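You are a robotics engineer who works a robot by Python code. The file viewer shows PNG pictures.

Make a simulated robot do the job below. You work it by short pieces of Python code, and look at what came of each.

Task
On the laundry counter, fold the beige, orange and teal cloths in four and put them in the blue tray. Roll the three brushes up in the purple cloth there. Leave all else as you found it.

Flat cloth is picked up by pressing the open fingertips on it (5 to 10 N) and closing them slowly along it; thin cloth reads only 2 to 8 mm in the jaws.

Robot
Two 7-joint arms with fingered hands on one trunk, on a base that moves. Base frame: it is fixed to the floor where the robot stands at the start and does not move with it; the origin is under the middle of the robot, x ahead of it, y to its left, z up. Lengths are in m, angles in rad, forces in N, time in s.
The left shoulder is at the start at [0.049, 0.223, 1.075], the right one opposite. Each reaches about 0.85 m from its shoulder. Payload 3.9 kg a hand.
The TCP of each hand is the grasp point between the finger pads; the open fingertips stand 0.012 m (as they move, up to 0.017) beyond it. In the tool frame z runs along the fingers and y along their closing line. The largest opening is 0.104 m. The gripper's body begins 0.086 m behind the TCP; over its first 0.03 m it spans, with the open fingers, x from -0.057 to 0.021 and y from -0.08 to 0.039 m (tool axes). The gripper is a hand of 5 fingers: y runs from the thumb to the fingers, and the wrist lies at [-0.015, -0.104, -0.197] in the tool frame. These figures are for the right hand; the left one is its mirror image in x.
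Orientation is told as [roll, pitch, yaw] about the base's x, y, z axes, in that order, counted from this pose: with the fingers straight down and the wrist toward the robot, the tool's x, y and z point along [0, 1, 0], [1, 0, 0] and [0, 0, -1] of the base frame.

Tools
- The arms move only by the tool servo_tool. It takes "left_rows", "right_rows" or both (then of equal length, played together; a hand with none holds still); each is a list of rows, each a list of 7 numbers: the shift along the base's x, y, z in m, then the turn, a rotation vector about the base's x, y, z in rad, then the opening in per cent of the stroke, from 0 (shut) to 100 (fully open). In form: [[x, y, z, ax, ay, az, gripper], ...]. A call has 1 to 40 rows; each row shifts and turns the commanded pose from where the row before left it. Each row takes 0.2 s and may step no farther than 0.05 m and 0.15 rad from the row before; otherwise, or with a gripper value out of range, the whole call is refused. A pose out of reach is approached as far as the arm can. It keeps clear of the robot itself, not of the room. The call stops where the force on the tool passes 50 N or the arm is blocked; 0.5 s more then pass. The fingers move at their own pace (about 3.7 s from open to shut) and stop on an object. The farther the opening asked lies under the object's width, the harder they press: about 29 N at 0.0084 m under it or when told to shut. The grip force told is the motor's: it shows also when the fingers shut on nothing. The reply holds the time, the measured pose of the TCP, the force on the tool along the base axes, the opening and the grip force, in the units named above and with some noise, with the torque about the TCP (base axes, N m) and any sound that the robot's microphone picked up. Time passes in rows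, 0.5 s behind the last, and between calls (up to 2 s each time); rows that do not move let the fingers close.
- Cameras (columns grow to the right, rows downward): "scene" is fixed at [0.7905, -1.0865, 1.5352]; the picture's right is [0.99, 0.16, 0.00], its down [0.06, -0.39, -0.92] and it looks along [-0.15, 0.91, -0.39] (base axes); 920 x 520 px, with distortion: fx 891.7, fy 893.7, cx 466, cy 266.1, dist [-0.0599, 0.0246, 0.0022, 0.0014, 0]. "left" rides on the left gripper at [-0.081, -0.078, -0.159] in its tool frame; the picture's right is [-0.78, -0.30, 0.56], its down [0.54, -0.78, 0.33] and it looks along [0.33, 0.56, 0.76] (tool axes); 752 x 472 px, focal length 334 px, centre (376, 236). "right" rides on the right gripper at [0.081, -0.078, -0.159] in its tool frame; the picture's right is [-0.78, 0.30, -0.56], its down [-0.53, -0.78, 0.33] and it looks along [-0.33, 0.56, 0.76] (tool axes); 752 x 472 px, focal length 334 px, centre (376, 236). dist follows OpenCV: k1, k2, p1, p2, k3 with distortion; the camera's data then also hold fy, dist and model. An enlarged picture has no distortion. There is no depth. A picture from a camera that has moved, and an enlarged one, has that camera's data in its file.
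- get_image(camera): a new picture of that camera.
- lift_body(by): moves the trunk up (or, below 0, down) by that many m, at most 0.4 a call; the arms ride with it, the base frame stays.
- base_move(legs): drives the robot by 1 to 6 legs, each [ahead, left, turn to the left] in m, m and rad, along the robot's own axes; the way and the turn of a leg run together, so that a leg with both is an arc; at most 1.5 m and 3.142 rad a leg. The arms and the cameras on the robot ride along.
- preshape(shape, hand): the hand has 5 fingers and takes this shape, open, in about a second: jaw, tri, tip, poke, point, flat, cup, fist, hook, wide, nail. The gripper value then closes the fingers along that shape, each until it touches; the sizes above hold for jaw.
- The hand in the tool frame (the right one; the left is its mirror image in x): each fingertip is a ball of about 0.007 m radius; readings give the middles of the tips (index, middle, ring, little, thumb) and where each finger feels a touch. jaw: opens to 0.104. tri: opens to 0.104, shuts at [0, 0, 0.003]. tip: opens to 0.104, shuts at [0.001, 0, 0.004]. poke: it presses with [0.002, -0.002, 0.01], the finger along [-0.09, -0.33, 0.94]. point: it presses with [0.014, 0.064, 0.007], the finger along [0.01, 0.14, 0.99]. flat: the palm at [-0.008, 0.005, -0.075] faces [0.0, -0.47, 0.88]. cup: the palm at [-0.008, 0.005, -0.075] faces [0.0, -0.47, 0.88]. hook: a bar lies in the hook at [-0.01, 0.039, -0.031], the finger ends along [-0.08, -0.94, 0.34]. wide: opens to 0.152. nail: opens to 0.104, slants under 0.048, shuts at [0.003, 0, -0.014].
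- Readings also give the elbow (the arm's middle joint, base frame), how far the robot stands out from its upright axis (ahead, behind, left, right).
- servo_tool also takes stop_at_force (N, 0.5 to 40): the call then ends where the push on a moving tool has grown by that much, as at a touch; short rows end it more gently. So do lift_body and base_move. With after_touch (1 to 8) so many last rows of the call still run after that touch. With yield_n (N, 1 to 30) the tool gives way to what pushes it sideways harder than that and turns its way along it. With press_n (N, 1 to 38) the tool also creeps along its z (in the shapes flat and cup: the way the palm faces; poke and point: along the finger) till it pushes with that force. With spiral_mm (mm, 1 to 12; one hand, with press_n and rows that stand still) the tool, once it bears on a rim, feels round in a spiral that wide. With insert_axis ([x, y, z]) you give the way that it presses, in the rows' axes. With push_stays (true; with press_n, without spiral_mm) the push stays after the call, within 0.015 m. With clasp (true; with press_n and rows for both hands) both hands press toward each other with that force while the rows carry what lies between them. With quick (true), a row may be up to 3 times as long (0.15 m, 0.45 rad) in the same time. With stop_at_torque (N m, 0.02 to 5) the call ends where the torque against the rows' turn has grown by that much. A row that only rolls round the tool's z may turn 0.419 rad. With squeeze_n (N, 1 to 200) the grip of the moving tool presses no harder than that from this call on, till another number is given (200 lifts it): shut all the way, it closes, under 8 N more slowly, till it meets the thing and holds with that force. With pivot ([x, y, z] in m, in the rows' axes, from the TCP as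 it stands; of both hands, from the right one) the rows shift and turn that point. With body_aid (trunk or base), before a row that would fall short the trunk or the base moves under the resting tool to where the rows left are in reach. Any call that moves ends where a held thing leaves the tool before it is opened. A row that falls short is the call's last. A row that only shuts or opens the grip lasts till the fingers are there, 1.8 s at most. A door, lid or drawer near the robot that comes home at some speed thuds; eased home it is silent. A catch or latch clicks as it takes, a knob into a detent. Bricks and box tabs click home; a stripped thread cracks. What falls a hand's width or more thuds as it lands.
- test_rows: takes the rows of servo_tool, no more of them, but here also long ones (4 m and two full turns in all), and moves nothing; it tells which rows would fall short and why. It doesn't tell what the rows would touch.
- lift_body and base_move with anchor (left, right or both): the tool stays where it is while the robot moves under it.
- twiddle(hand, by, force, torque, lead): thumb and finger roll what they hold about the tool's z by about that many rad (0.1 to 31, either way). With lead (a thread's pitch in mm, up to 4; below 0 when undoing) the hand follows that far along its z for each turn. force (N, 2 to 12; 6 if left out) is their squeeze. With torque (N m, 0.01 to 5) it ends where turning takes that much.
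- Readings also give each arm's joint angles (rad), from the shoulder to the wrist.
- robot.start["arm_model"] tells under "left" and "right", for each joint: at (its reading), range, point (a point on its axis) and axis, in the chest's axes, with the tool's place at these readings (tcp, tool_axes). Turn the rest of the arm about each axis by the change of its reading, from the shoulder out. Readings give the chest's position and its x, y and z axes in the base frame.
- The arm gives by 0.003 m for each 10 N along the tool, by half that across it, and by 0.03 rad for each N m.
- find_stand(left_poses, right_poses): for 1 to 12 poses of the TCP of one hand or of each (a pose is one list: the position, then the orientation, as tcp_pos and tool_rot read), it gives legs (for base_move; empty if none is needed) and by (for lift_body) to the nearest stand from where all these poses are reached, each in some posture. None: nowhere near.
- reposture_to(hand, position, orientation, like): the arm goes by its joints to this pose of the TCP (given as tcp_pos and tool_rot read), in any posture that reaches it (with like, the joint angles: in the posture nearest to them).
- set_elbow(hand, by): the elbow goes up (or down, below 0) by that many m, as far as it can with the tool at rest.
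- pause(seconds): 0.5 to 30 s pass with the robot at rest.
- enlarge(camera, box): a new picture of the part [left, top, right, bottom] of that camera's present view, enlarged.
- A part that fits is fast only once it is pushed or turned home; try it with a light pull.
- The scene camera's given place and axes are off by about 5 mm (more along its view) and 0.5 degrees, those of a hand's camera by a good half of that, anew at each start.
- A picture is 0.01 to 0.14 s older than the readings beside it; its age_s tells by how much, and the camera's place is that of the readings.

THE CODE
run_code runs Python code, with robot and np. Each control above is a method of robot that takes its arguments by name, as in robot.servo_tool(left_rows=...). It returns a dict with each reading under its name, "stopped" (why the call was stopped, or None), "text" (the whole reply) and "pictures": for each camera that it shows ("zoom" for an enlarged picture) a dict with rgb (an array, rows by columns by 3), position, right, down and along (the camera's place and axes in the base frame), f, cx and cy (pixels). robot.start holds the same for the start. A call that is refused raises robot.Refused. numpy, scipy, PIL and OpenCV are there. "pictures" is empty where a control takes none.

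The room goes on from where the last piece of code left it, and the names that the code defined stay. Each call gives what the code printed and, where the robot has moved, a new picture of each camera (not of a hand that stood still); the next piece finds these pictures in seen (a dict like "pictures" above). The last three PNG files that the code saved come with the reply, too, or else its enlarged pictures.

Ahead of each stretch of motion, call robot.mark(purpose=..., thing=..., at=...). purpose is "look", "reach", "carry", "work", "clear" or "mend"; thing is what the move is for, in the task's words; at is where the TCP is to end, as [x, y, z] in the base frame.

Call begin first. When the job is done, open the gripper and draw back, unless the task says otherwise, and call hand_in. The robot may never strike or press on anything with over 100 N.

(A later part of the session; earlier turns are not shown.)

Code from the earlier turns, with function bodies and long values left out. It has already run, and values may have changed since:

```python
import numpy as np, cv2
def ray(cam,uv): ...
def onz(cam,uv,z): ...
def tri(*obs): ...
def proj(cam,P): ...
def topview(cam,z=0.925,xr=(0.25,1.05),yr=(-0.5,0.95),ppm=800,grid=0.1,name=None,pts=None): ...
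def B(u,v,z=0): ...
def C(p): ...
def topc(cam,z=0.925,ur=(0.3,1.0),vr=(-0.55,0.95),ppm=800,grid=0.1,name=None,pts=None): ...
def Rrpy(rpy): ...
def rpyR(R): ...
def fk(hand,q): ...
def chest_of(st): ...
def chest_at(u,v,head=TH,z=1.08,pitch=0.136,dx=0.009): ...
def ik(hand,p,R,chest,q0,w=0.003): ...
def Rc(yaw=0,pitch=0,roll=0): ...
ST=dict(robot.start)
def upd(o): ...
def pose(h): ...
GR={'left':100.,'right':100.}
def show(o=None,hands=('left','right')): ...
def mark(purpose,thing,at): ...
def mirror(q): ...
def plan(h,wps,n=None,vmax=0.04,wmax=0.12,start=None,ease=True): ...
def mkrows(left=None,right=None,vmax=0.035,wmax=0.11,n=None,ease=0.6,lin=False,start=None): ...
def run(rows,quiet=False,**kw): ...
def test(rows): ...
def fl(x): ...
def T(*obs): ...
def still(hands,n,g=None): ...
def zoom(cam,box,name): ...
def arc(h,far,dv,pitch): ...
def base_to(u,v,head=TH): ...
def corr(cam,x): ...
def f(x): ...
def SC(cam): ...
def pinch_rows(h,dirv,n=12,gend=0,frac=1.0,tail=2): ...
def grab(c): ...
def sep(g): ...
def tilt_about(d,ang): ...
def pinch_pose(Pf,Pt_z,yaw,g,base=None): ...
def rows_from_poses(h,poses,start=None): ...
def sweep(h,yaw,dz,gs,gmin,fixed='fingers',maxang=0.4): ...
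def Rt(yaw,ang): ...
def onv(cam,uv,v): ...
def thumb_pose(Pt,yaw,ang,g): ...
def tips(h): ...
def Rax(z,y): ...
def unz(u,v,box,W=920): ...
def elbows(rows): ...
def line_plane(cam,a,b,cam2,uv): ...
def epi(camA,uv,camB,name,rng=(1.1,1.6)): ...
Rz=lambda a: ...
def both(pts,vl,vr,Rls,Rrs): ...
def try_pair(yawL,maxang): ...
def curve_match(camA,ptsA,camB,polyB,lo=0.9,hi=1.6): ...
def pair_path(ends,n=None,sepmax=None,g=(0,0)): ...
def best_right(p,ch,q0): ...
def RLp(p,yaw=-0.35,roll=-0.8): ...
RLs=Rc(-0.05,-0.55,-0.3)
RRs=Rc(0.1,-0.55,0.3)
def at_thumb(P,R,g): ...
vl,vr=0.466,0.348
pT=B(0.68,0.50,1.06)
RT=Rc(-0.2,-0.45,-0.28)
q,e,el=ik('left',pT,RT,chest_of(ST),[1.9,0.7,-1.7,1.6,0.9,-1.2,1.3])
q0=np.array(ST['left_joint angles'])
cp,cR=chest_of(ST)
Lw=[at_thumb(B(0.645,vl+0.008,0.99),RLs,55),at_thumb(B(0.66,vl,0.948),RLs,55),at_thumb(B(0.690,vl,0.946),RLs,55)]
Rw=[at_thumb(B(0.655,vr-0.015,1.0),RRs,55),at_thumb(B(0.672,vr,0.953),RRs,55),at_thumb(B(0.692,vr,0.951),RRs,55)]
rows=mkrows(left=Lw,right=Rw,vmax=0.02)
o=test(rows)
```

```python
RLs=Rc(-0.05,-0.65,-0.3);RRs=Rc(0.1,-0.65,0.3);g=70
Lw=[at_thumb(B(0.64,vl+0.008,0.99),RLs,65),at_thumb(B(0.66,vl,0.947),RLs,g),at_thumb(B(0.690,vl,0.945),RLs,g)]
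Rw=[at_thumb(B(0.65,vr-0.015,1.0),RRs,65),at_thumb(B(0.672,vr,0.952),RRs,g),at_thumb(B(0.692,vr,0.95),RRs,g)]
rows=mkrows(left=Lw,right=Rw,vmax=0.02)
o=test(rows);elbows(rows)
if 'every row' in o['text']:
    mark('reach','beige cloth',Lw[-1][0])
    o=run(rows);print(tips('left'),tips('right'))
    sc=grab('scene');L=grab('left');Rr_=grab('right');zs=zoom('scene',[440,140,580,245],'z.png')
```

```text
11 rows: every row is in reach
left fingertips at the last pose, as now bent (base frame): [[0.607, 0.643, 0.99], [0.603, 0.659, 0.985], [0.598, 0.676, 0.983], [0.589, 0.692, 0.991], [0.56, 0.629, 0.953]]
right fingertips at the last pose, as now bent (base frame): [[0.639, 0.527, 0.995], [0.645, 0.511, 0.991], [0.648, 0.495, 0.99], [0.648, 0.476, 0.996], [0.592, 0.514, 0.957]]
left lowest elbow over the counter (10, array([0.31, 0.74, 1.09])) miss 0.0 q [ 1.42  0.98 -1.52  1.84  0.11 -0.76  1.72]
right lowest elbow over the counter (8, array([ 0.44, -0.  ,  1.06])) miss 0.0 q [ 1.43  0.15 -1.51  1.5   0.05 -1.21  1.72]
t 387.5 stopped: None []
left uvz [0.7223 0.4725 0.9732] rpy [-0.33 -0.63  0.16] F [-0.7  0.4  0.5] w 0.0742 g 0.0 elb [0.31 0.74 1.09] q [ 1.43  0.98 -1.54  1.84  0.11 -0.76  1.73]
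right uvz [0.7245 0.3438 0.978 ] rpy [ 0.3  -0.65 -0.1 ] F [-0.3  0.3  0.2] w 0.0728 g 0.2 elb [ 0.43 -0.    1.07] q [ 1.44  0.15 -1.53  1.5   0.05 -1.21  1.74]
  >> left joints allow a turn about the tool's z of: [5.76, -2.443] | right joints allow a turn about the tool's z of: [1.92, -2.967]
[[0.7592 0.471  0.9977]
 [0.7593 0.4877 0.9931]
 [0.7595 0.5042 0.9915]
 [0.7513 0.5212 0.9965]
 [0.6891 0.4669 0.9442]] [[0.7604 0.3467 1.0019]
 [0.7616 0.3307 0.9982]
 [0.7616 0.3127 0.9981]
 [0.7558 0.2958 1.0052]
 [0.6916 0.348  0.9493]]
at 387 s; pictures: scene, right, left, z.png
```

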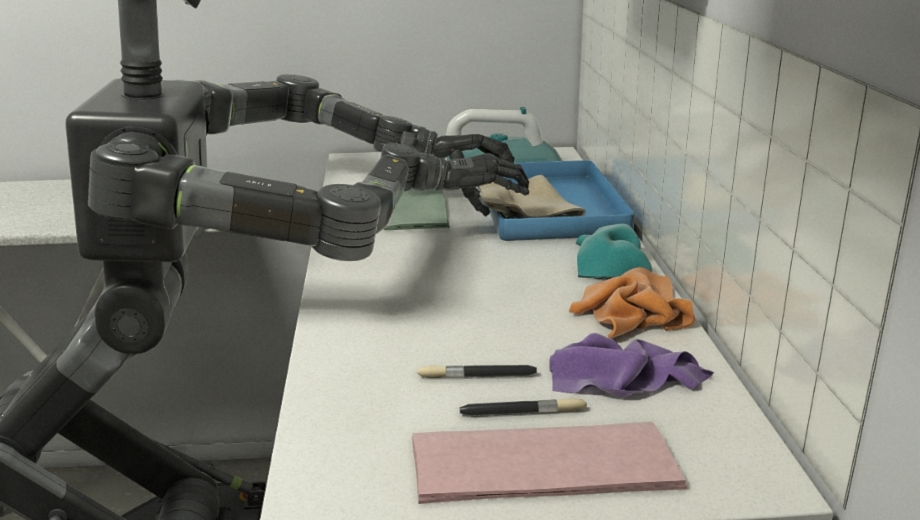

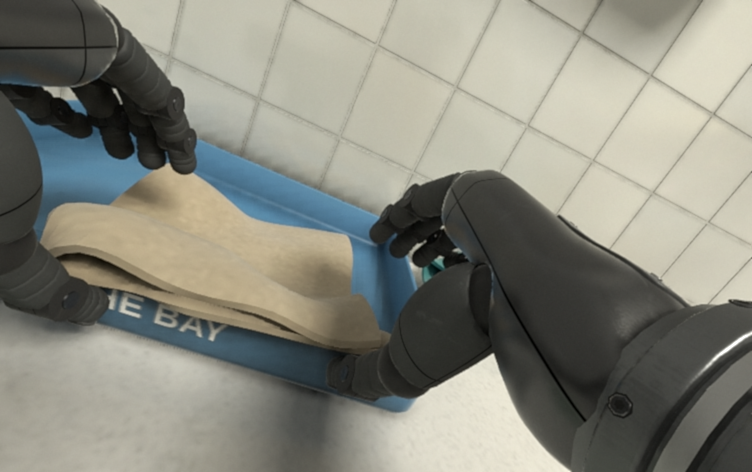

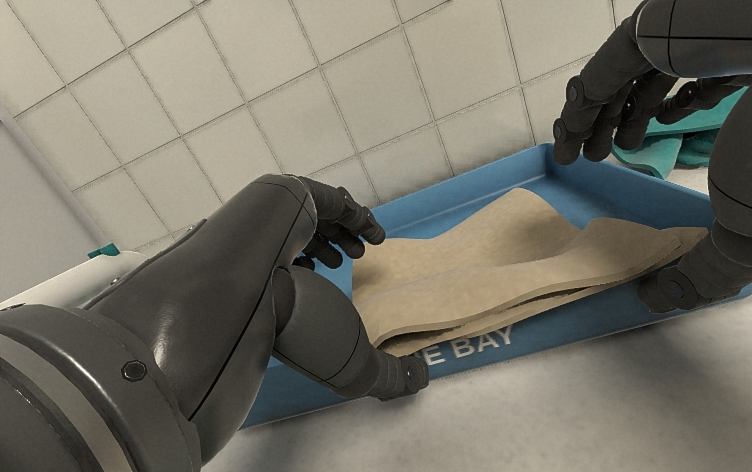

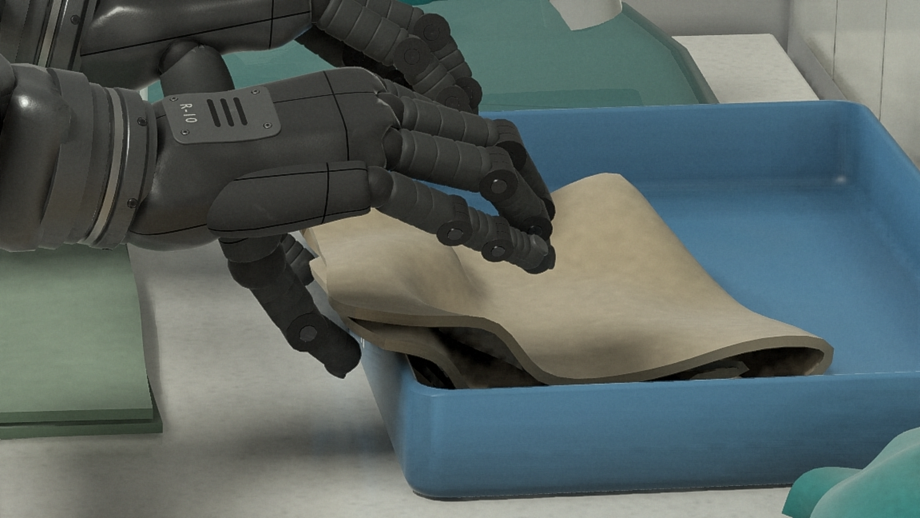

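```python
RL2=Rc(-0.05,-0.5,-0.3);RR2=Rc(0.1,-0.5,0.3)
Lw=[at_thumb(B(0.693,vl,0.960),RLs,62),at_thumb(B(0.697,vl,0.977),Rc(-0.05,-0.58,-0.3),50),at_thumb(B(0.710,vl,0.982),RL2,32),at_thumb(B(0.717,vl,0.981),RL2,8)]
Rw=[at_thumb(B(0.696,vr,0.963),RRs,62),at_thumb(B(0.703,vr,0.978),Rc(0.1,-0.58,0.3),50),at_thumb(B(0.720,vr,0.982),RR2,32),at_thumb(B(0.730,vr,0.980),RR2,8)]
rows=mkrows(left=Lw,right=Rw,n=13,ease=0)
for k in rows: rows[k]+=[[0,0,0,0,0,0,0]]*3
mark('work','beige cloth',Lw[-1][0])
o=run(rows,squeeze_n=20)
sc=grab('scene');L=grab('left');Rr_=grab('right');zs=zoom('scene',[440,140,580,245],'z.png')
```

```text
t 392.3 stopped: None []
left uvz [0.726  0.4677 0.9886] rpy [-0.32 -0.49  0.11] F [-0.9  0.2  0.8] w 0.0056 g 19.9 elb [0.32 0.73 1.12] q [ 1.58  0.96 -1.59  1.79  0.48 -0.73  1.5 ]
right uvz [0.7384 0.3467 0.988 ] rpy [ 0.29 -0.51 -0.06] F [-0.3  0.3  0.3] w 0.0 g 19.8 elb [0.44 0.   1.09] q [ 1.5   0.13 -1.48  1.4   0.3  -1.13  1.6 ]
  >> left_mean force: [-0.66, 0.19, 0.6] | right_mean force: [-0.49, 0.21, 0.34] | left joints allow a turn about the tool's z of: [6.283, -2.443] | right joints allow a turn about the tool's z of: [1.396, -1.047]
at 392 s; pictures: scene, right, left, z.png
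```

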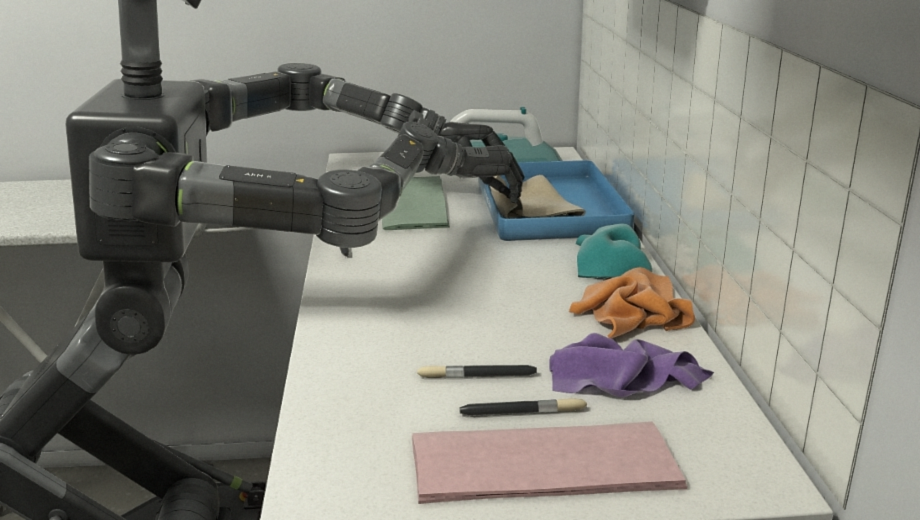

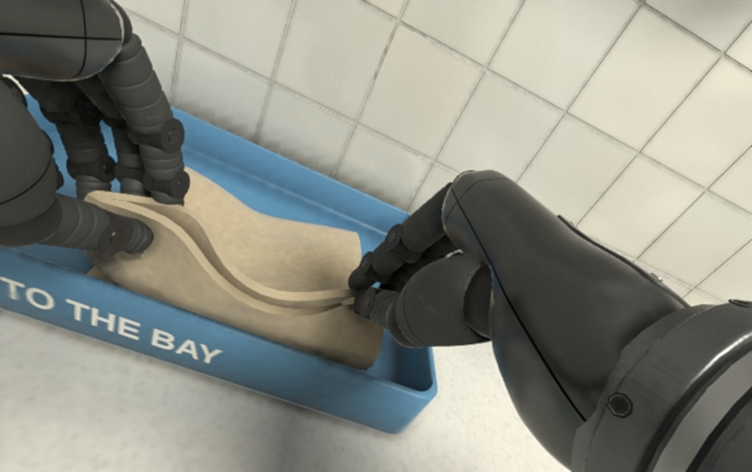

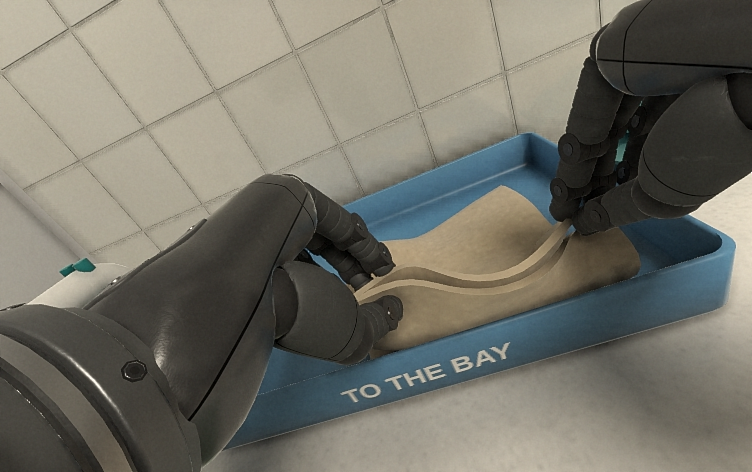

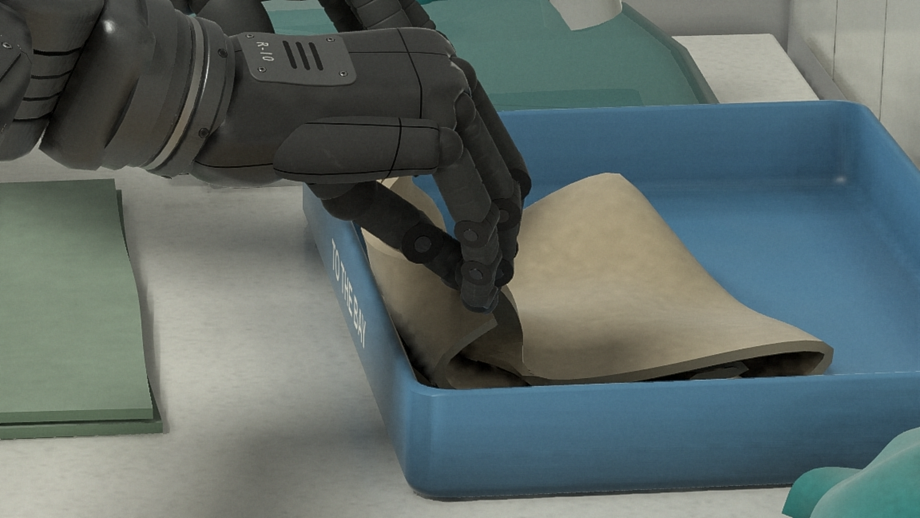

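```python
zl=zoom('left',[480,150,680,300],'zl.png');zr=zoom('right',[270,230,450,390],'zr.png');zs=zoom('scene',[490,170,550,225],'z.png')
print(tips('right'))
```

```text
[[0.7453 0.3545 0.9881]
 [0.7417 0.3376 0.983 ]
 [0.7415 0.3192 0.9801]
 [0.7375 0.3028 0.9883]
 [0.737  0.3473 0.9831]]
at 392 s; pictures: zl.png, zr.png, z.png
```

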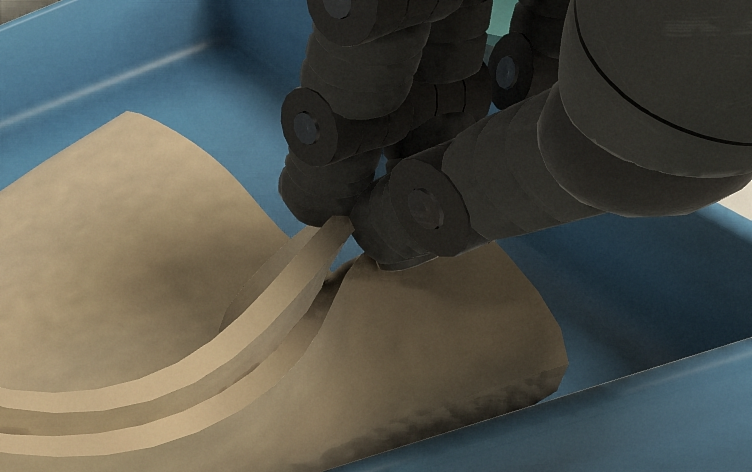

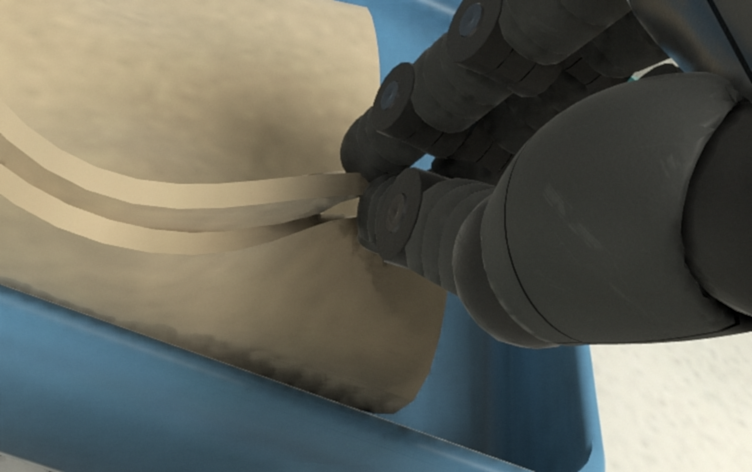

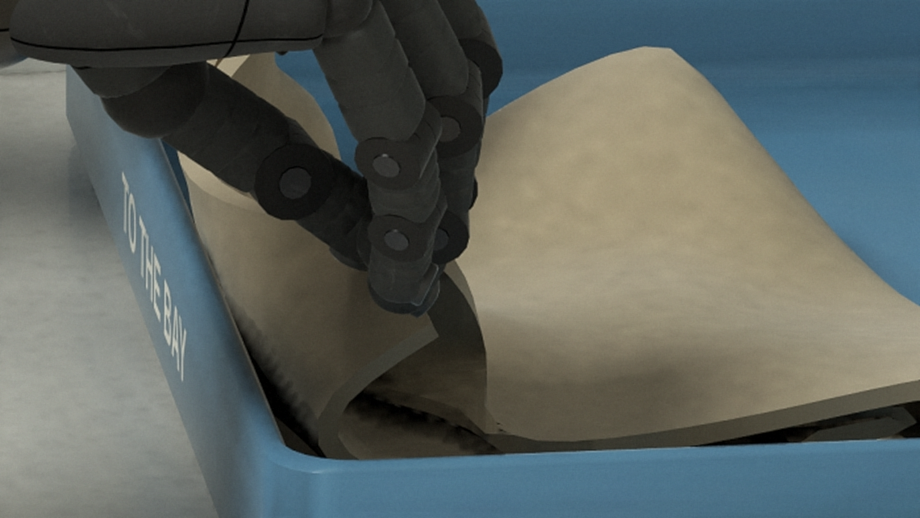

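```python
pl,Rl=pose('left');pr,Rr0=pose('right')
r0={'left_rows':[[0,0,0.002,0,0,0,0]]*2,'right_rows':[[0,0,0.004,0,0,0,25]]*2};GR['right']=25
Lw=[(B(0.725,0.462,1.04),Rl,0),(B(0.72,0.452,1.095),Rc(-0.05,-0.45,-0.2),0)]
Rw=[(B(0.735,0.325,1.03),Rc(0.1,-0.45,0.45),45),(B(0.725,0.285,1.05),Rc(0.1,-0.35,0.7),65)]
r1=mkrows(left=Lw,right=Rw,vmax=0.016)
rows={k:r0[k]+r1[k] for k in r0}
o=test(rows);elbows(rows)
if 'every row' in o['text']:
    mark('mend','beige cloth',B(0.72,0.452,1.095))
    o=run(rows)
    sc=grab('scene');L=grab('left');Rr_=grab('right');zs=zoom('scene',[440,110,600,245],'z.png')
```

```text
10 rows: every row is in reach
left fingertips at the last pose, as now bent (base frame): [[0.595, 0.616, 1.101], [0.591, 0.632, 1.098], [0.583, 0.648, 1.096], [0.574, 0.662, 1.105], [0.578, 0.617, 1.095]]
right fingertips at the last pose, as now bent (base frame): [[0.635, 0.469, 1.06], [0.635, 0.454, 1.05], [0.638, 0.44, 1.04], [0.642, 0.421, 1.041], [0.627, 0.46, 1.054]]
left lowest elbow over the counter (0, array([0.32, 0.73, 1.12])) miss 0.0 q [ 1.86  0.88 -1.58  1.75  0.88 -0.93  1.19]
right lowest elbow over the counter (9, array([ 0.42, -0.09,  1.09])) miss 0.0 q [ 1.47  0.43 -1.26  1.61  0.58 -0.92  1.62]
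t 395.5 stopped: None []
left uvz [0.7203 0.4517 1.0989] rpy [-0.19 -0.45  0.04] F [-0.4  0.2  0. ] w 0.0054 g 20.1 elb [0.33 0.72 1.18] q [ 1.87  0.88 -1.58  1.75  0.88 -0.93  1.19]
right uvz [0.7257 0.2861 1.0572] rpy [ 0.7  -0.33 -0.15] F [-0.1  0.3  0.2] w 0.0664 g 0.0 elb [ 0.42 -0.09  1.09] q [ 1.46  0.42 -1.25  1.6   0.58 -0.93  1.6 ]
  >> left joints allow a turn about the tool's z of: [0.524, -2.793] | right joints allow a turn about the tool's z of: [2.094, -2.269]
at 396 s; pictures: scene, right, left, z.png
```

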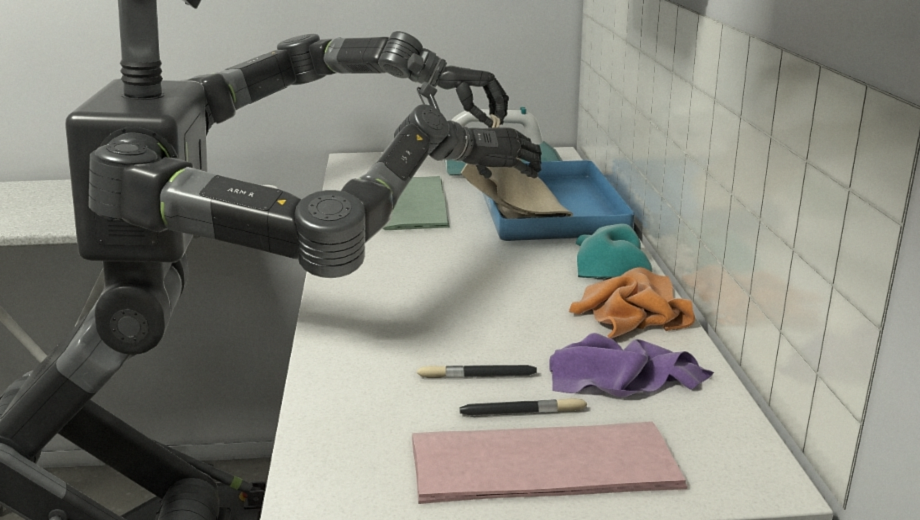

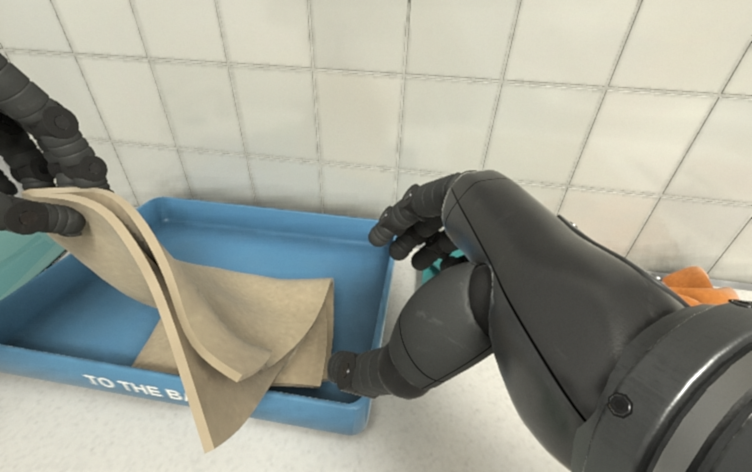

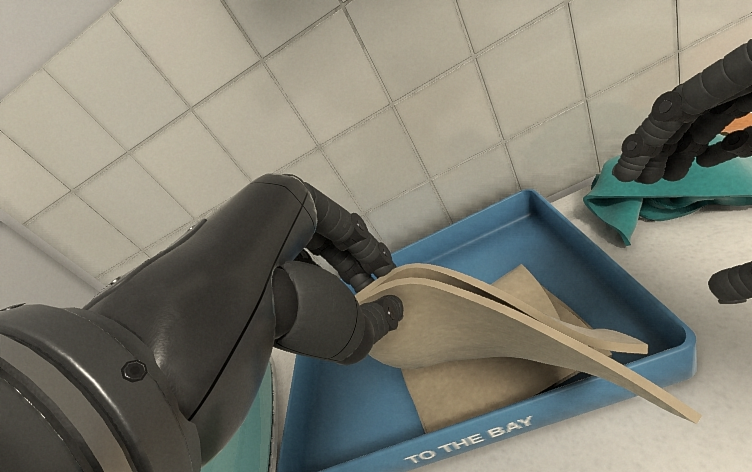

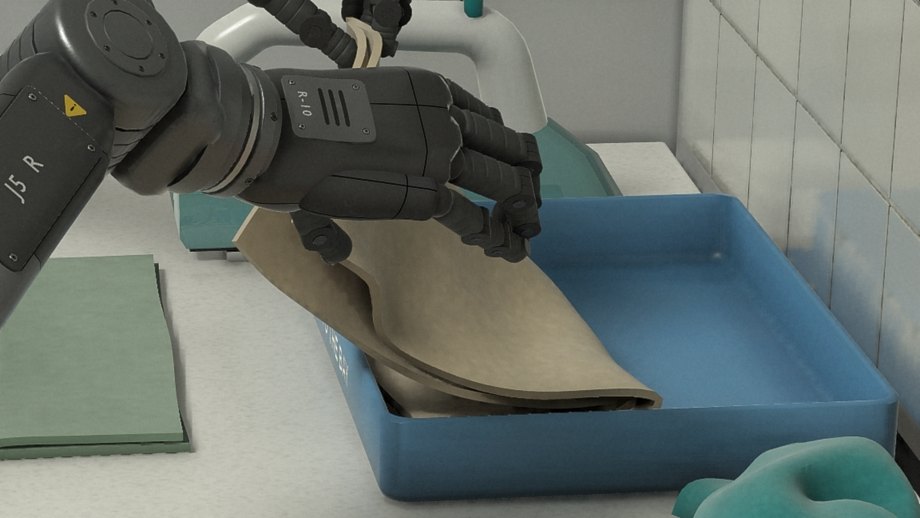

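```python
S=SC(zs)
print('inner',T((Rr_,(208,450)),(L,(698,420)),(S,(234,241))))
print('outer',T((Rr_,(237,380)),(L,(647,350))))
inner_L=[(698,418),(640,381),(580,349),(520,317),(470,295),(420,283)];outer_L=[(647,348),(600,339),(560,325),(520,303),(470,280),(420,270)]
print(curve_match(Rr_,[(197,410),(183,370),(168,320),(148,270)],L,inner_L,0.1,0.4))
print(curve_match(Rr_,[(215,362),(195,340),(175,295),(155,245)],L,outer_L,0.1,0.4))
print(curve_match(Rr_,[(235,430),(255,405),(272,385)],S,[(234,241),(260,275),(320,318),(380,360),(450,392)],0.1,0.4))
print(curve_match(Rr_,[(255,372),(271,352)],S,[(345,262),(371,285),(375,325),(400,355),(450,380)],0.1,0.4))
print(tips('right'))
```

```text
inner (array([0.6449, 0.345 , 1.0291]), [0.0015, 0.0018, 0.0029])
outer (array([0.6736, 0.344 , 1.0416]), [0.0003, 0.0003])
[[0.656 0.353 1.044 0.203]
 [0.667 0.364 1.054 0.31 ]
 [0.684 0.38  1.066 0.173]
 [0.701 0.398 1.081 0.491]]
[[0.674 0.353 1.053 0.297]
 [0.679 0.365 1.06  0.165]
 [0.694 0.382 1.073 0.138]
 [0.713 0.401 1.088 0.464]]
[[0.669 0.353 0.998 0.55 ]
 [0.694 0.357 0.977 0.102]
 [0.72  0.36  0.957 0.201]]
[[0.727 0.377 0.958 0.106]
 [0.758 0.38  0.94  4.679]]
[[0.7645 0.2875 1.0719]
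 [0.7663 0.2744 1.0603]
 [0.7673 0.2585 1.053 ]
 [0.7648 0.2406 1.0535]
 [0.6894 0.2931 1.0411]]
at 396 s; pictures: none, as the robot has not moved
```

```python
Rg=Rax((0.47,0.42,-0.78),(0.88,-0.17,0.44));Pg=B(0.687,0.3615,1.029)
pl,Rl=pose('left');RLn=Rc(-0.05,-0.42,-0.48)
Rw=[(Pg-0.065*Rg[:,2]+B(0,-0.03,-0.005),Rc(-0.05,-0.42,0.6),72),(Pg-0.04*Rg[:,2],Rg,70),(Pg,Rg,60)]
Lw=[(pl,Rc(-0.05,-0.43,-0.4),0),(pl,RLn,0),(pl,RLn,0)]
rows=mkrows(left=Lw,right=Rw,vmax=0.016)
o=test(rows);elbows(rows)
rows1=mkrows(right=Rw,vmax=0.016);o1=test(rows1)
```

```text
12 rows: every row is in reach
left fingertips at the last pose, as now bent (base frame): [[0.595, 0.616, 1.102], [0.592, 0.631, 1.095], [0.584, 0.646, 1.088], [0.574, 0.661, 1.092], [0.578, 0.616, 1.095]]
right fingertips at the last pose, as now bent (base frame): [[0.61, 0.532, 1.047], [0.615, 0.518, 1.039], [0.618, 0.501, 1.035], [0.619, 0.483, 1.038], [0.538, 0.522, 1.009]]
left lowest elbow over the counter (9, array([0.32, 0.73, 1.16])) miss 0.0 q [ 1.79  0.95 -1.53  1.73  0.98 -0.76  1.28]
right lowest elbow over the counter (0, array([ 0.42, -0.09,  1.09])) miss 0.0 q [ 1.49  0.18 -1.4   1.63  0.3  -1.26  1.78]
12 rows: every row is in reach
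right fingertips at the last pose, as now bent (base frame): [[0.61, 0.532, 1.047], [0.615, 0.518, 1.039], [0.618, 0.501, 1.035], [0.619, 0.483, 1.038], [0.538, 0.522, 1.009]]
at 396 s; pictures: scene
```

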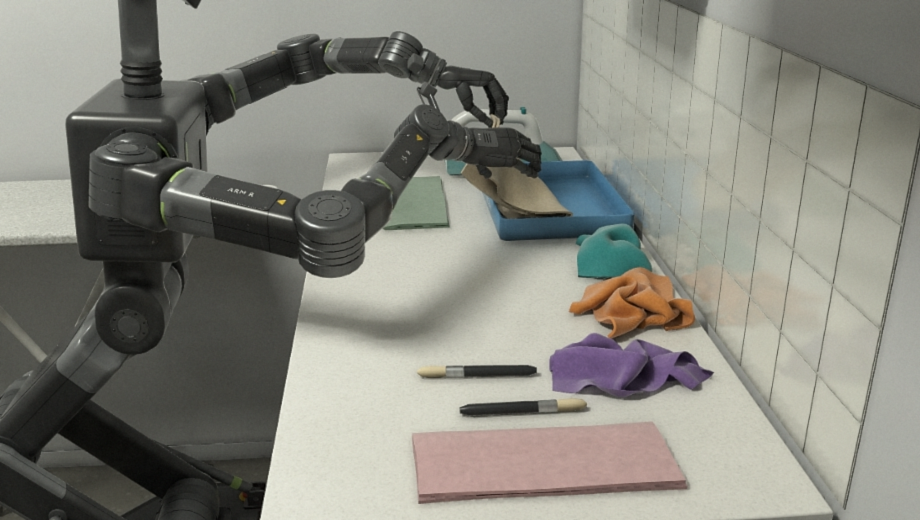

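```python
mark('reach','beige cloth',Pg)
o=run(rows1);print(tips('right'))
sc=grab('scene');L=grab('left');Rr_=grab('right');zs=zoom('scene',[440,110,600,245],'z.png')
```

```text
t 398.7 stopped: None []
right uvz [0.6866 0.3613 1.0293] rpy [ 0.52 -0.45 -0.19] F [-0.1  0.7  0.2] w 0.0626 g 0.1 elb [ 0.44 -0.01  1.09] q [ 1.49  0.18 -1.4   1.63  0.3  -1.26  1.78]
  >> right joints allow a turn about the tool's z of: [2.094, -3.316]
[[0.7217 0.3615 1.0453]
 [0.7227 0.3463 1.0377]
 [0.7221 0.3302 1.033 ]
 [0.7187 0.3124 1.0371]
 [0.6539 0.3703 1.0104]]
at 399 s; pictures: scene, right, z.png
```

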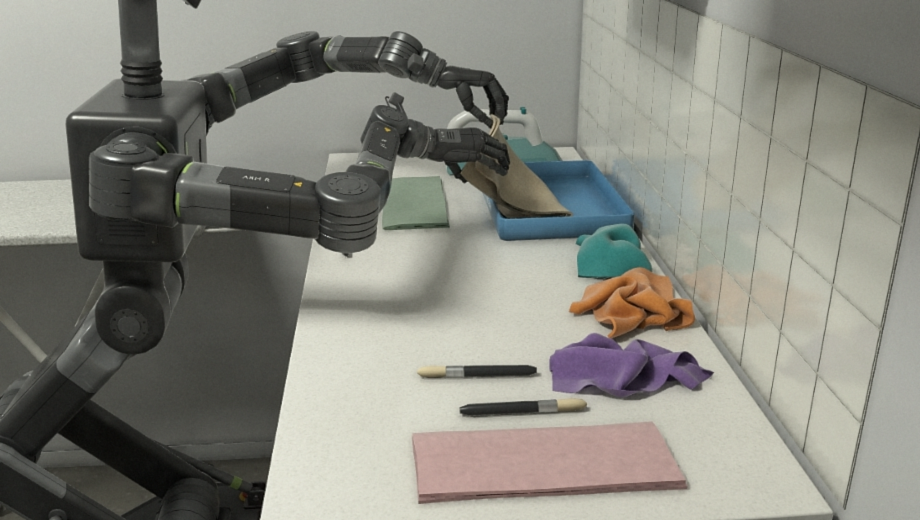

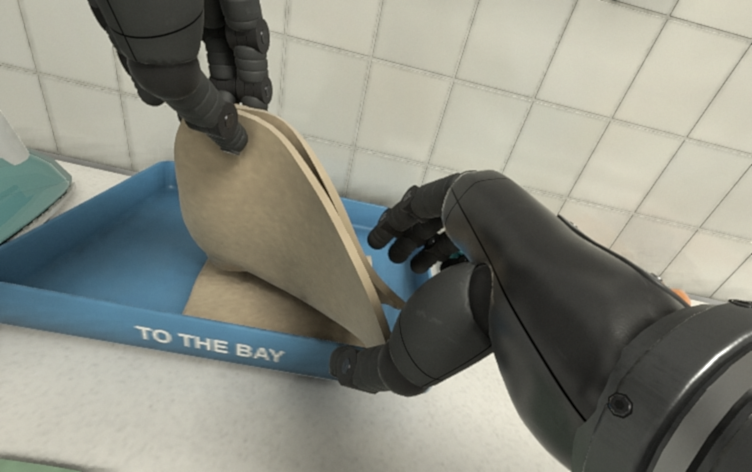

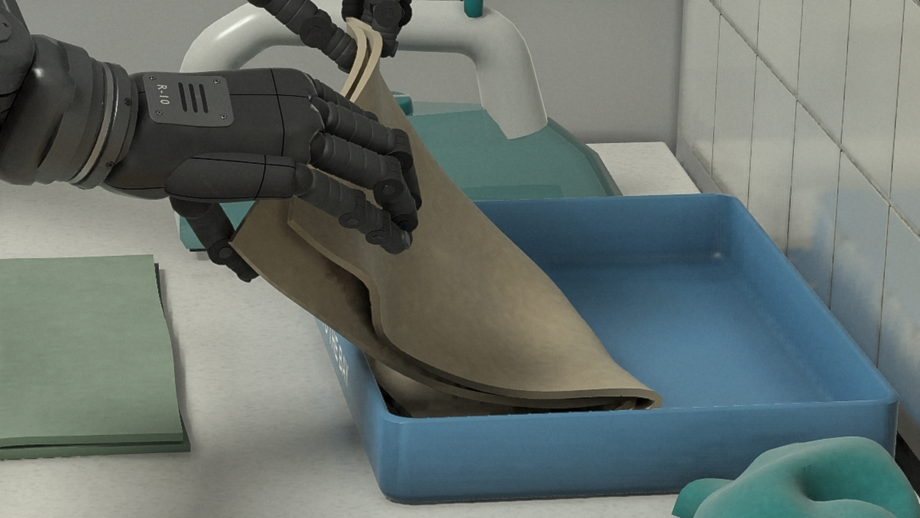

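```python
p,R=pose('right')
rows=mkrows(right=[(p+B(-0.003,-0.003,-0.002),R,0)],n=10,ease=0);rows['right_rows']+=[[0,0,0,0,0,0,0]]*2
mark('work','beige cloth',p)
o=run(rows,squeeze_n=20)
sc=grab('scene');L=grab('left');zs=zoom('scene',[440,110,600,245],'z.png')
print(np.linalg.norm(pose('left')[0]-pose('right')[0]))
```

```text
t 402.9 stopped: None []
right uvz [0.6839 0.3581 1.0279] rpy [ 0.53 -0.45 -0.19] F [0.1 0.9 0.9] w 0.0122 g 20.1 elb [ 0.44 -0.02  1.09] q [ 1.48  0.19 -1.4   1.65  0.3  -1.27  1.78]
  >> left_mean force: [-0.23, -0.38, -0.54] | right_mean force: [-0.21, 0.95, 0.69] | right joints allow a turn about the tool's z of: [2.094, -3.491]
0.12302682634287529
at 403 s; pictures: scene, right, z.png
```

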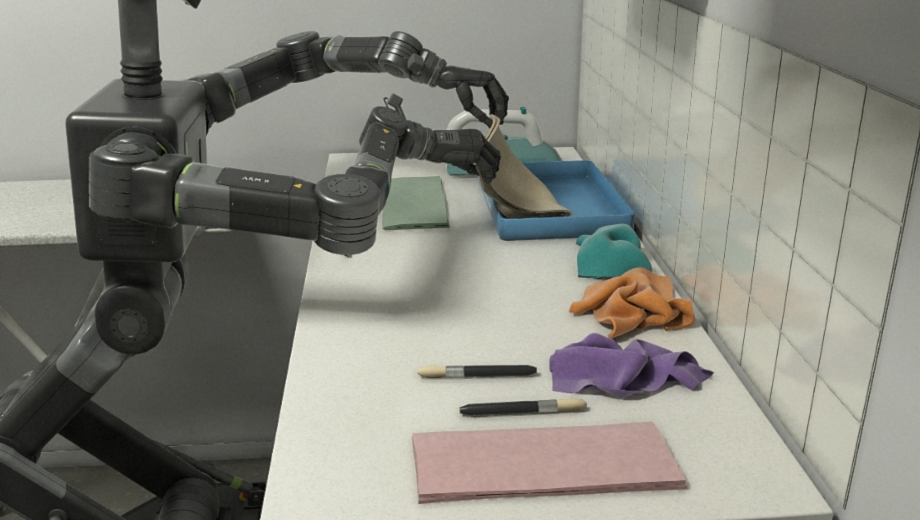

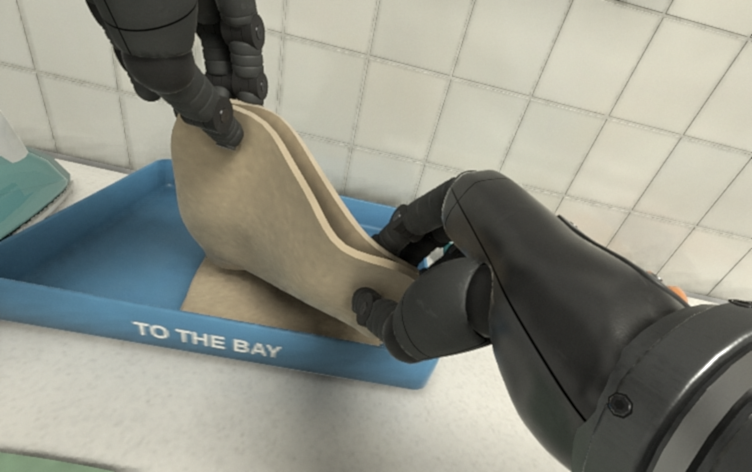

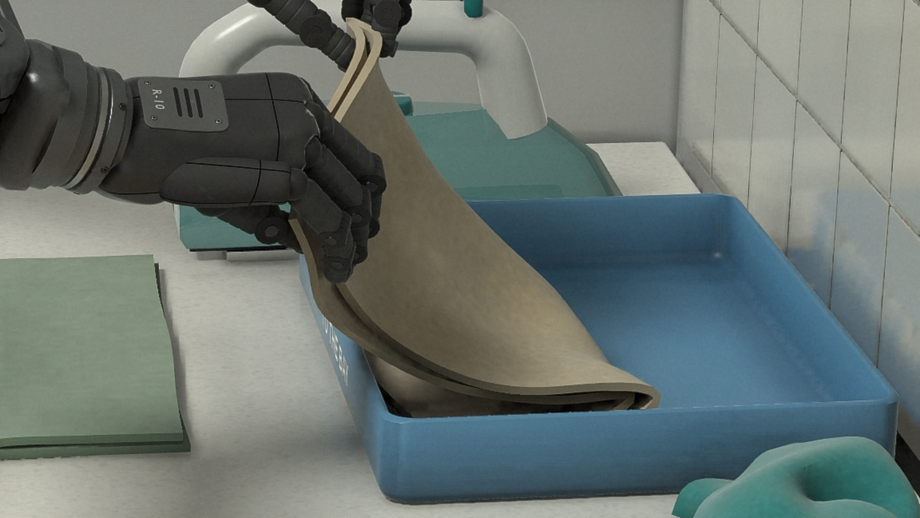

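```python
dd=B(0,-0.1235,0)
RLh=Rc(-0.1,-0.35,-0.33);RRh=Rc(0.1,-0.35,0.27)
ends=[(B(0.73,0.40,1.17),dd,Rc(-0.05,-0.45,-0.33),Rc(0.1,-0.45,0.3)),
      (B(0.735,0.385,1.305),dd,Rc(-0.05,-0.5,-0.33),Rc(0.15,-0.5,0.27)),
      (B(0.745,0.25,1.31),dd,Rc(-0.1,-0.5,-0.33),Rc(0.1,-0.5,0.27)),
      (B(0.76,0.165,1.27),dd,Rc(-0.15,-0.5,-0.33),Rc(0.1,-0.5,0.27))]
Lw,Rw=pair_path(ends)
rows=mkrows(left=Lw,right=Rw,vmax=0.026)
o=test(rows);elbows(rows)
if 'every row' in o['text']:
    mark('mend','beige cloth',B(0.76,0.165,1.27))
    o=run(rows)
    sc=grab('scene');L=grab('left');Rr_=grab('right');zs=zoom('scene',[400,20,700,300],'z.png')
```

```text
23 rows: every row is in reach
left fingertips at the last pose, as now bent (base frame): [[0.689, 0.407, 1.273], [0.687, 0.424, 1.269], [0.681, 0.44, 1.265], [0.671, 0.455, 1.272], [0.673, 0.41, 1.265]]
right fingertips at the last pose, as now bent (base frame): [[0.721, 0.302, 1.275], [0.727, 0.285, 1.272], [0.727, 0.268, 1.267], [0.729, 0.25, 1.276], [0.705, 0.292, 1.268]]
left lowest elbow over the counter (0, array([0.33, 0.72, 1.19])) miss 0.0 q [ 2.12  0.22 -1.54  1.15  1.09 -1.    1.17]
right lowest elbow over the counter (0, array([ 0.44, -0.01,  1.09])) miss 0.0 q [ 1.87  0.55 -1.1   1.32  0.98 -1.18  0.81]
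t 408.0 stopped: None []
left uvz [0.7596 0.2233 1.2703] rpy [-0.3  -0.52  0.01] F [-0.6 -1.7  0.8] w 0.0054 g 19.5 elb [0.4  0.53 1.28] q [ 2.12  0.22 -1.54  1.16  1.08 -1.    1.17]
right uvz [0.7601 0.1007 1.2693] rpy [ 0.25 -0.51 -0.03] F [ 0.1  2.3 -0.8] w 0.0104 g 19.7 elb [ 0.39 -0.13  1.21] q [ 1.89  0.55 -1.14  1.32  1.   -1.17  0.82]
  >> left joints allow a turn about the tool's z of: [1.396, -1.047] | right joints allow a turn about the tool's z of: [1.571, -1.396]
at 409 s; pictures: scene, right, left, z.png
```

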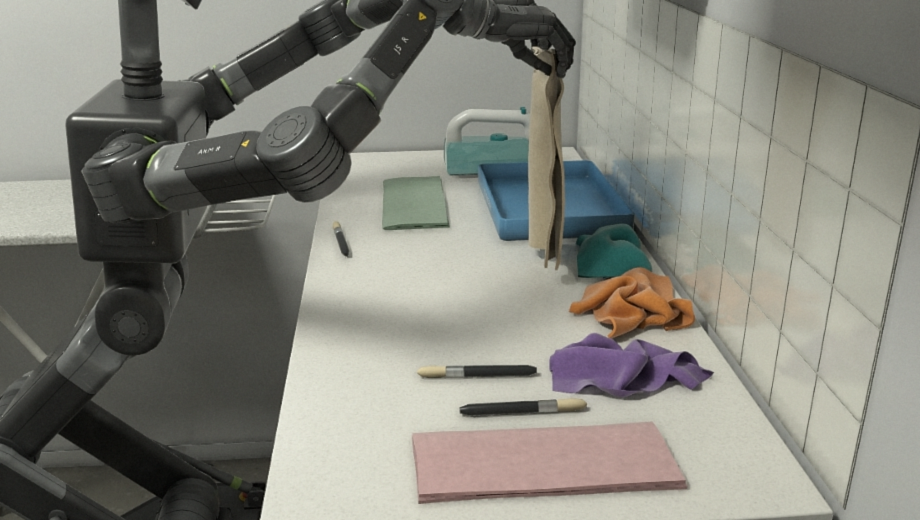

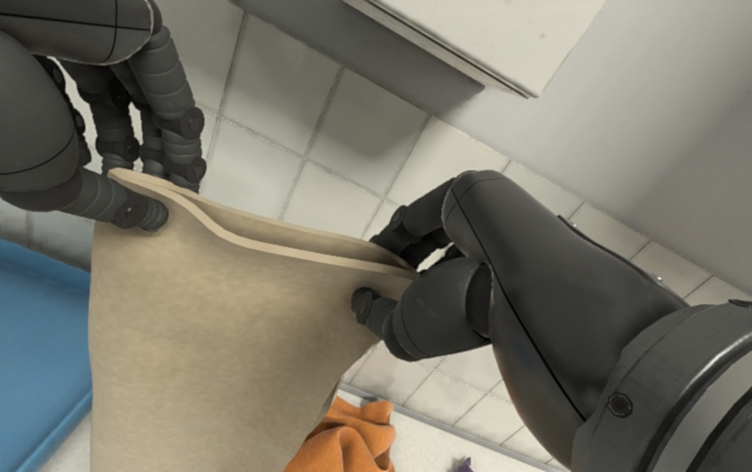

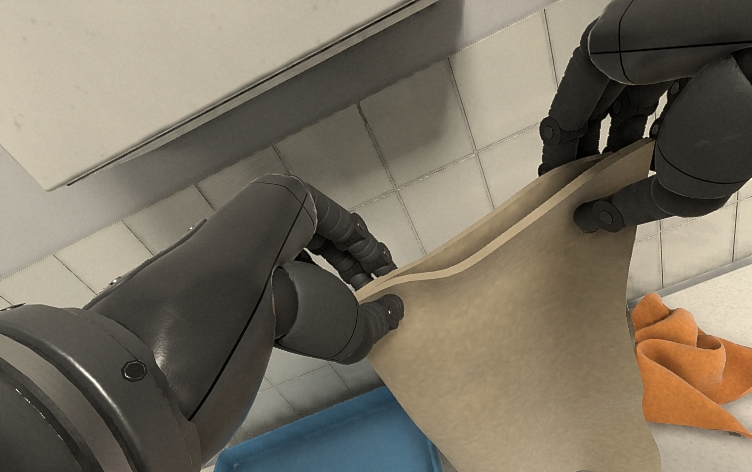

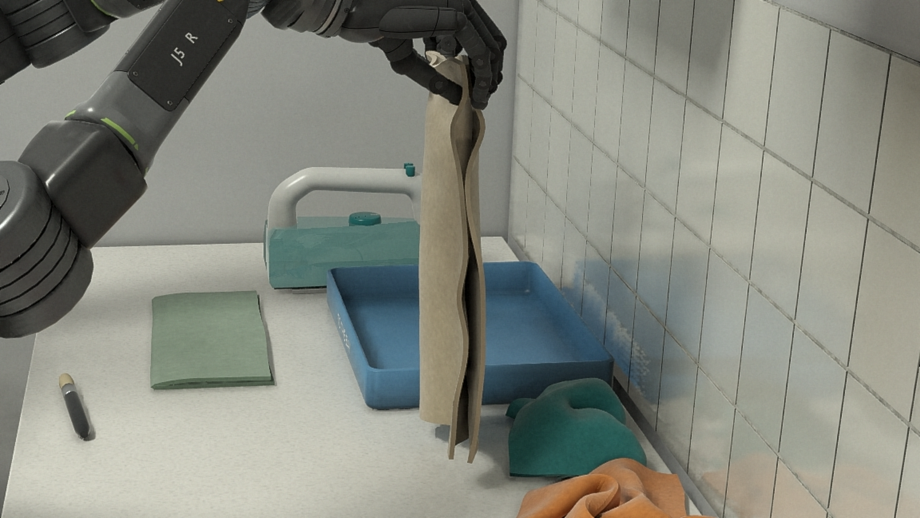

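```python
S=SC(zs)
print([np.round(onv(S,a,0.07),3) for a in [(452,458),(471,462)]],np.round(onv(S,(421,420),0.243),3))
vm=0.163;dd=B(0,-0.122,0)
def PP(u,z,p,v=None,d=None,rl=-0.33,rr=0.27): return (B(u,vm if v is None else v,z),dd if d is None else d,Rc(-0.12,p,rl),Rc(0.1,p,rr))
ends=[PP(0.755,1.245,-0.48),PP(0.715,1.228,-0.42),PP(0.66,1.195,-0.3),PP(0.60,1.135,-0.15),PP(0.54,1.075,0.0),PP(0.492,1.035,0.1),PP(0.545,1.03,0.15),PP(0.61,1.015,0.2),PP(0.66,0.988,0.22)]
Lw,Rw=pair_path(ends)
rows=mkrows(left=Lw,right=Rw,vmax=0.022)
o=test(rows);elbows(rows)
```

```text
[array([0.754, 0.07 , 0.95 ]), array([0.771, 0.07 , 0.945])] [0.757 0.243 0.915]
29 rows: every row is in reach
left fingertips at the last pose, as now bent (base frame): [[0.591, 0.38, 0.984], [0.589, 0.396, 0.978], [0.584, 0.413, 0.976], [0.583, 0.43, 0.983], [0.574, 0.386, 0.987]]
right fingertips at the last pose, as now bent (base frame): [[0.622, 0.28, 0.984], [0.628, 0.264, 0.979], [0.629, 0.245, 0.978], [0.639, 0.23, 0.985], [0.608, 0.268, 0.989]]
left lowest elbow over the counter (28, array([0.43, 0.57, 1.17])) miss 0.0 q [ 1.75  0.35 -1.58  1.38  1.48 -1.06  1.03]
right lowest elbow over the counter (28, array([ 0.38, -0.17,  1.11])) miss 0.0 q [ 1.54  0.7  -1.24  1.5   1.4  -1.3   0.74]
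at 409 s; pictures: scene
```

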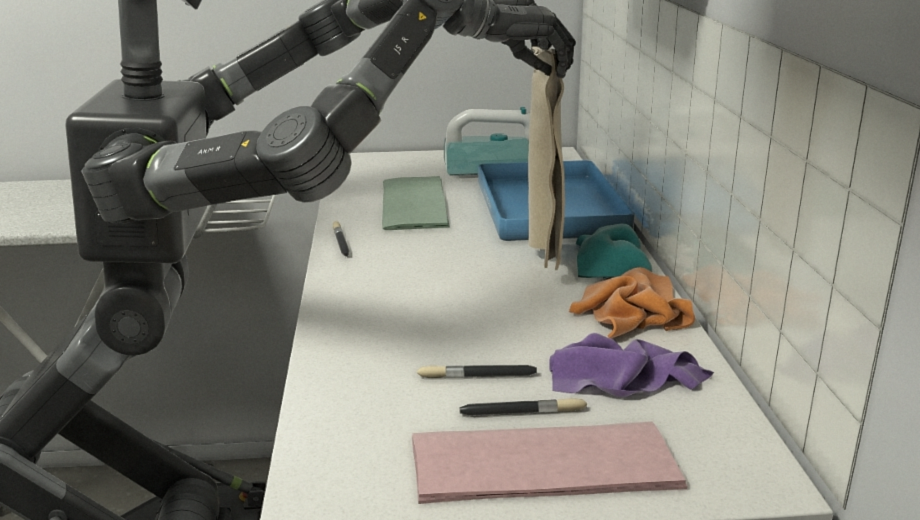

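```python
dA=B(0,-0.1212,-0.014);dB=B(0.005,-0.1215,-0.011)
ends=[PP(0.757,1.248,-0.48,d=dA),PP(0.715,1.230,-0.42,d=dA),PP(0.655,1.198,-0.3,d=dA),PP(0.595,1.138,-0.15,d=dA),PP(0.537,1.077,0.0,d=dA),PP(0.492,1.037,0.1,d=dA)]
Lw,Rw=pair_path(ends)
rows=mkrows(left=Lw,right=Rw,vmax=0.022)
o=test(rows);elbows(rows)
if 'every row' in o['text']:
    mark('work','beige cloth',B(0.492,vm,1.037))
    o=run(rows)
    sc=grab('scene');L=grab('left');Rr_=grab('right');zs=zoom('scene',[360,150,600,310],'z.png')
```

```text
20 rows: every row is in reach
left fingertips at the last pose, as now bent (base frame): [[0.43, 0.338, 1.041], [0.428, 0.354, 1.036], [0.422, 0.371, 1.033], [0.419, 0.388, 1.041], [0.412, 0.343, 1.042]]
right fingertips at the last pose, as now bent (base frame): [[0.46, 0.238, 1.028], [0.466, 0.221, 1.023], [0.466, 0.203, 1.021], [0.475, 0.187, 1.029], [0.445, 0.226, 1.03]]
left lowest elbow over the counter (19, array([0.4 , 0.62, 1.22])) miss 0.0 q [ 1.95  0.52 -1.56  2.11  1.3  -1.23  1.67]
right lowest elbow over the counter (19, array([ 0.3 , -0.24,  1.13])) miss 0.0 q [ 1.58  1.03 -1.16  2.26  1.36 -1.39  1.21]
t 414.4 stopped: None []
left uvz [0.493  0.2273 1.0435] rpy [-0.34  0.06 -0.14] F [-0.5 -2.4  0.2] w 0.0014 g 19.8 elb [0.39 0.62 1.22] q [ 1.95  0.53 -1.56  2.11  1.3  -1.24  1.66]
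right uvz [0.4926 0.1045 1.0309] rpy [0.28 0.06 0.12] F [-0.5  2.1 -0.5] w 0.0062 g 20.0 elb [ 0.3  -0.24  1.13] q [ 1.57  1.02 -1.14  2.26  1.35 -1.4   1.21]
  >> left joints allow a turn about the tool's z of: [4.014, -2.269] | right joints allow a turn about the tool's z of: [2.618, -3.84]
at 414 s; pictures: scene, right, left, z.png
```

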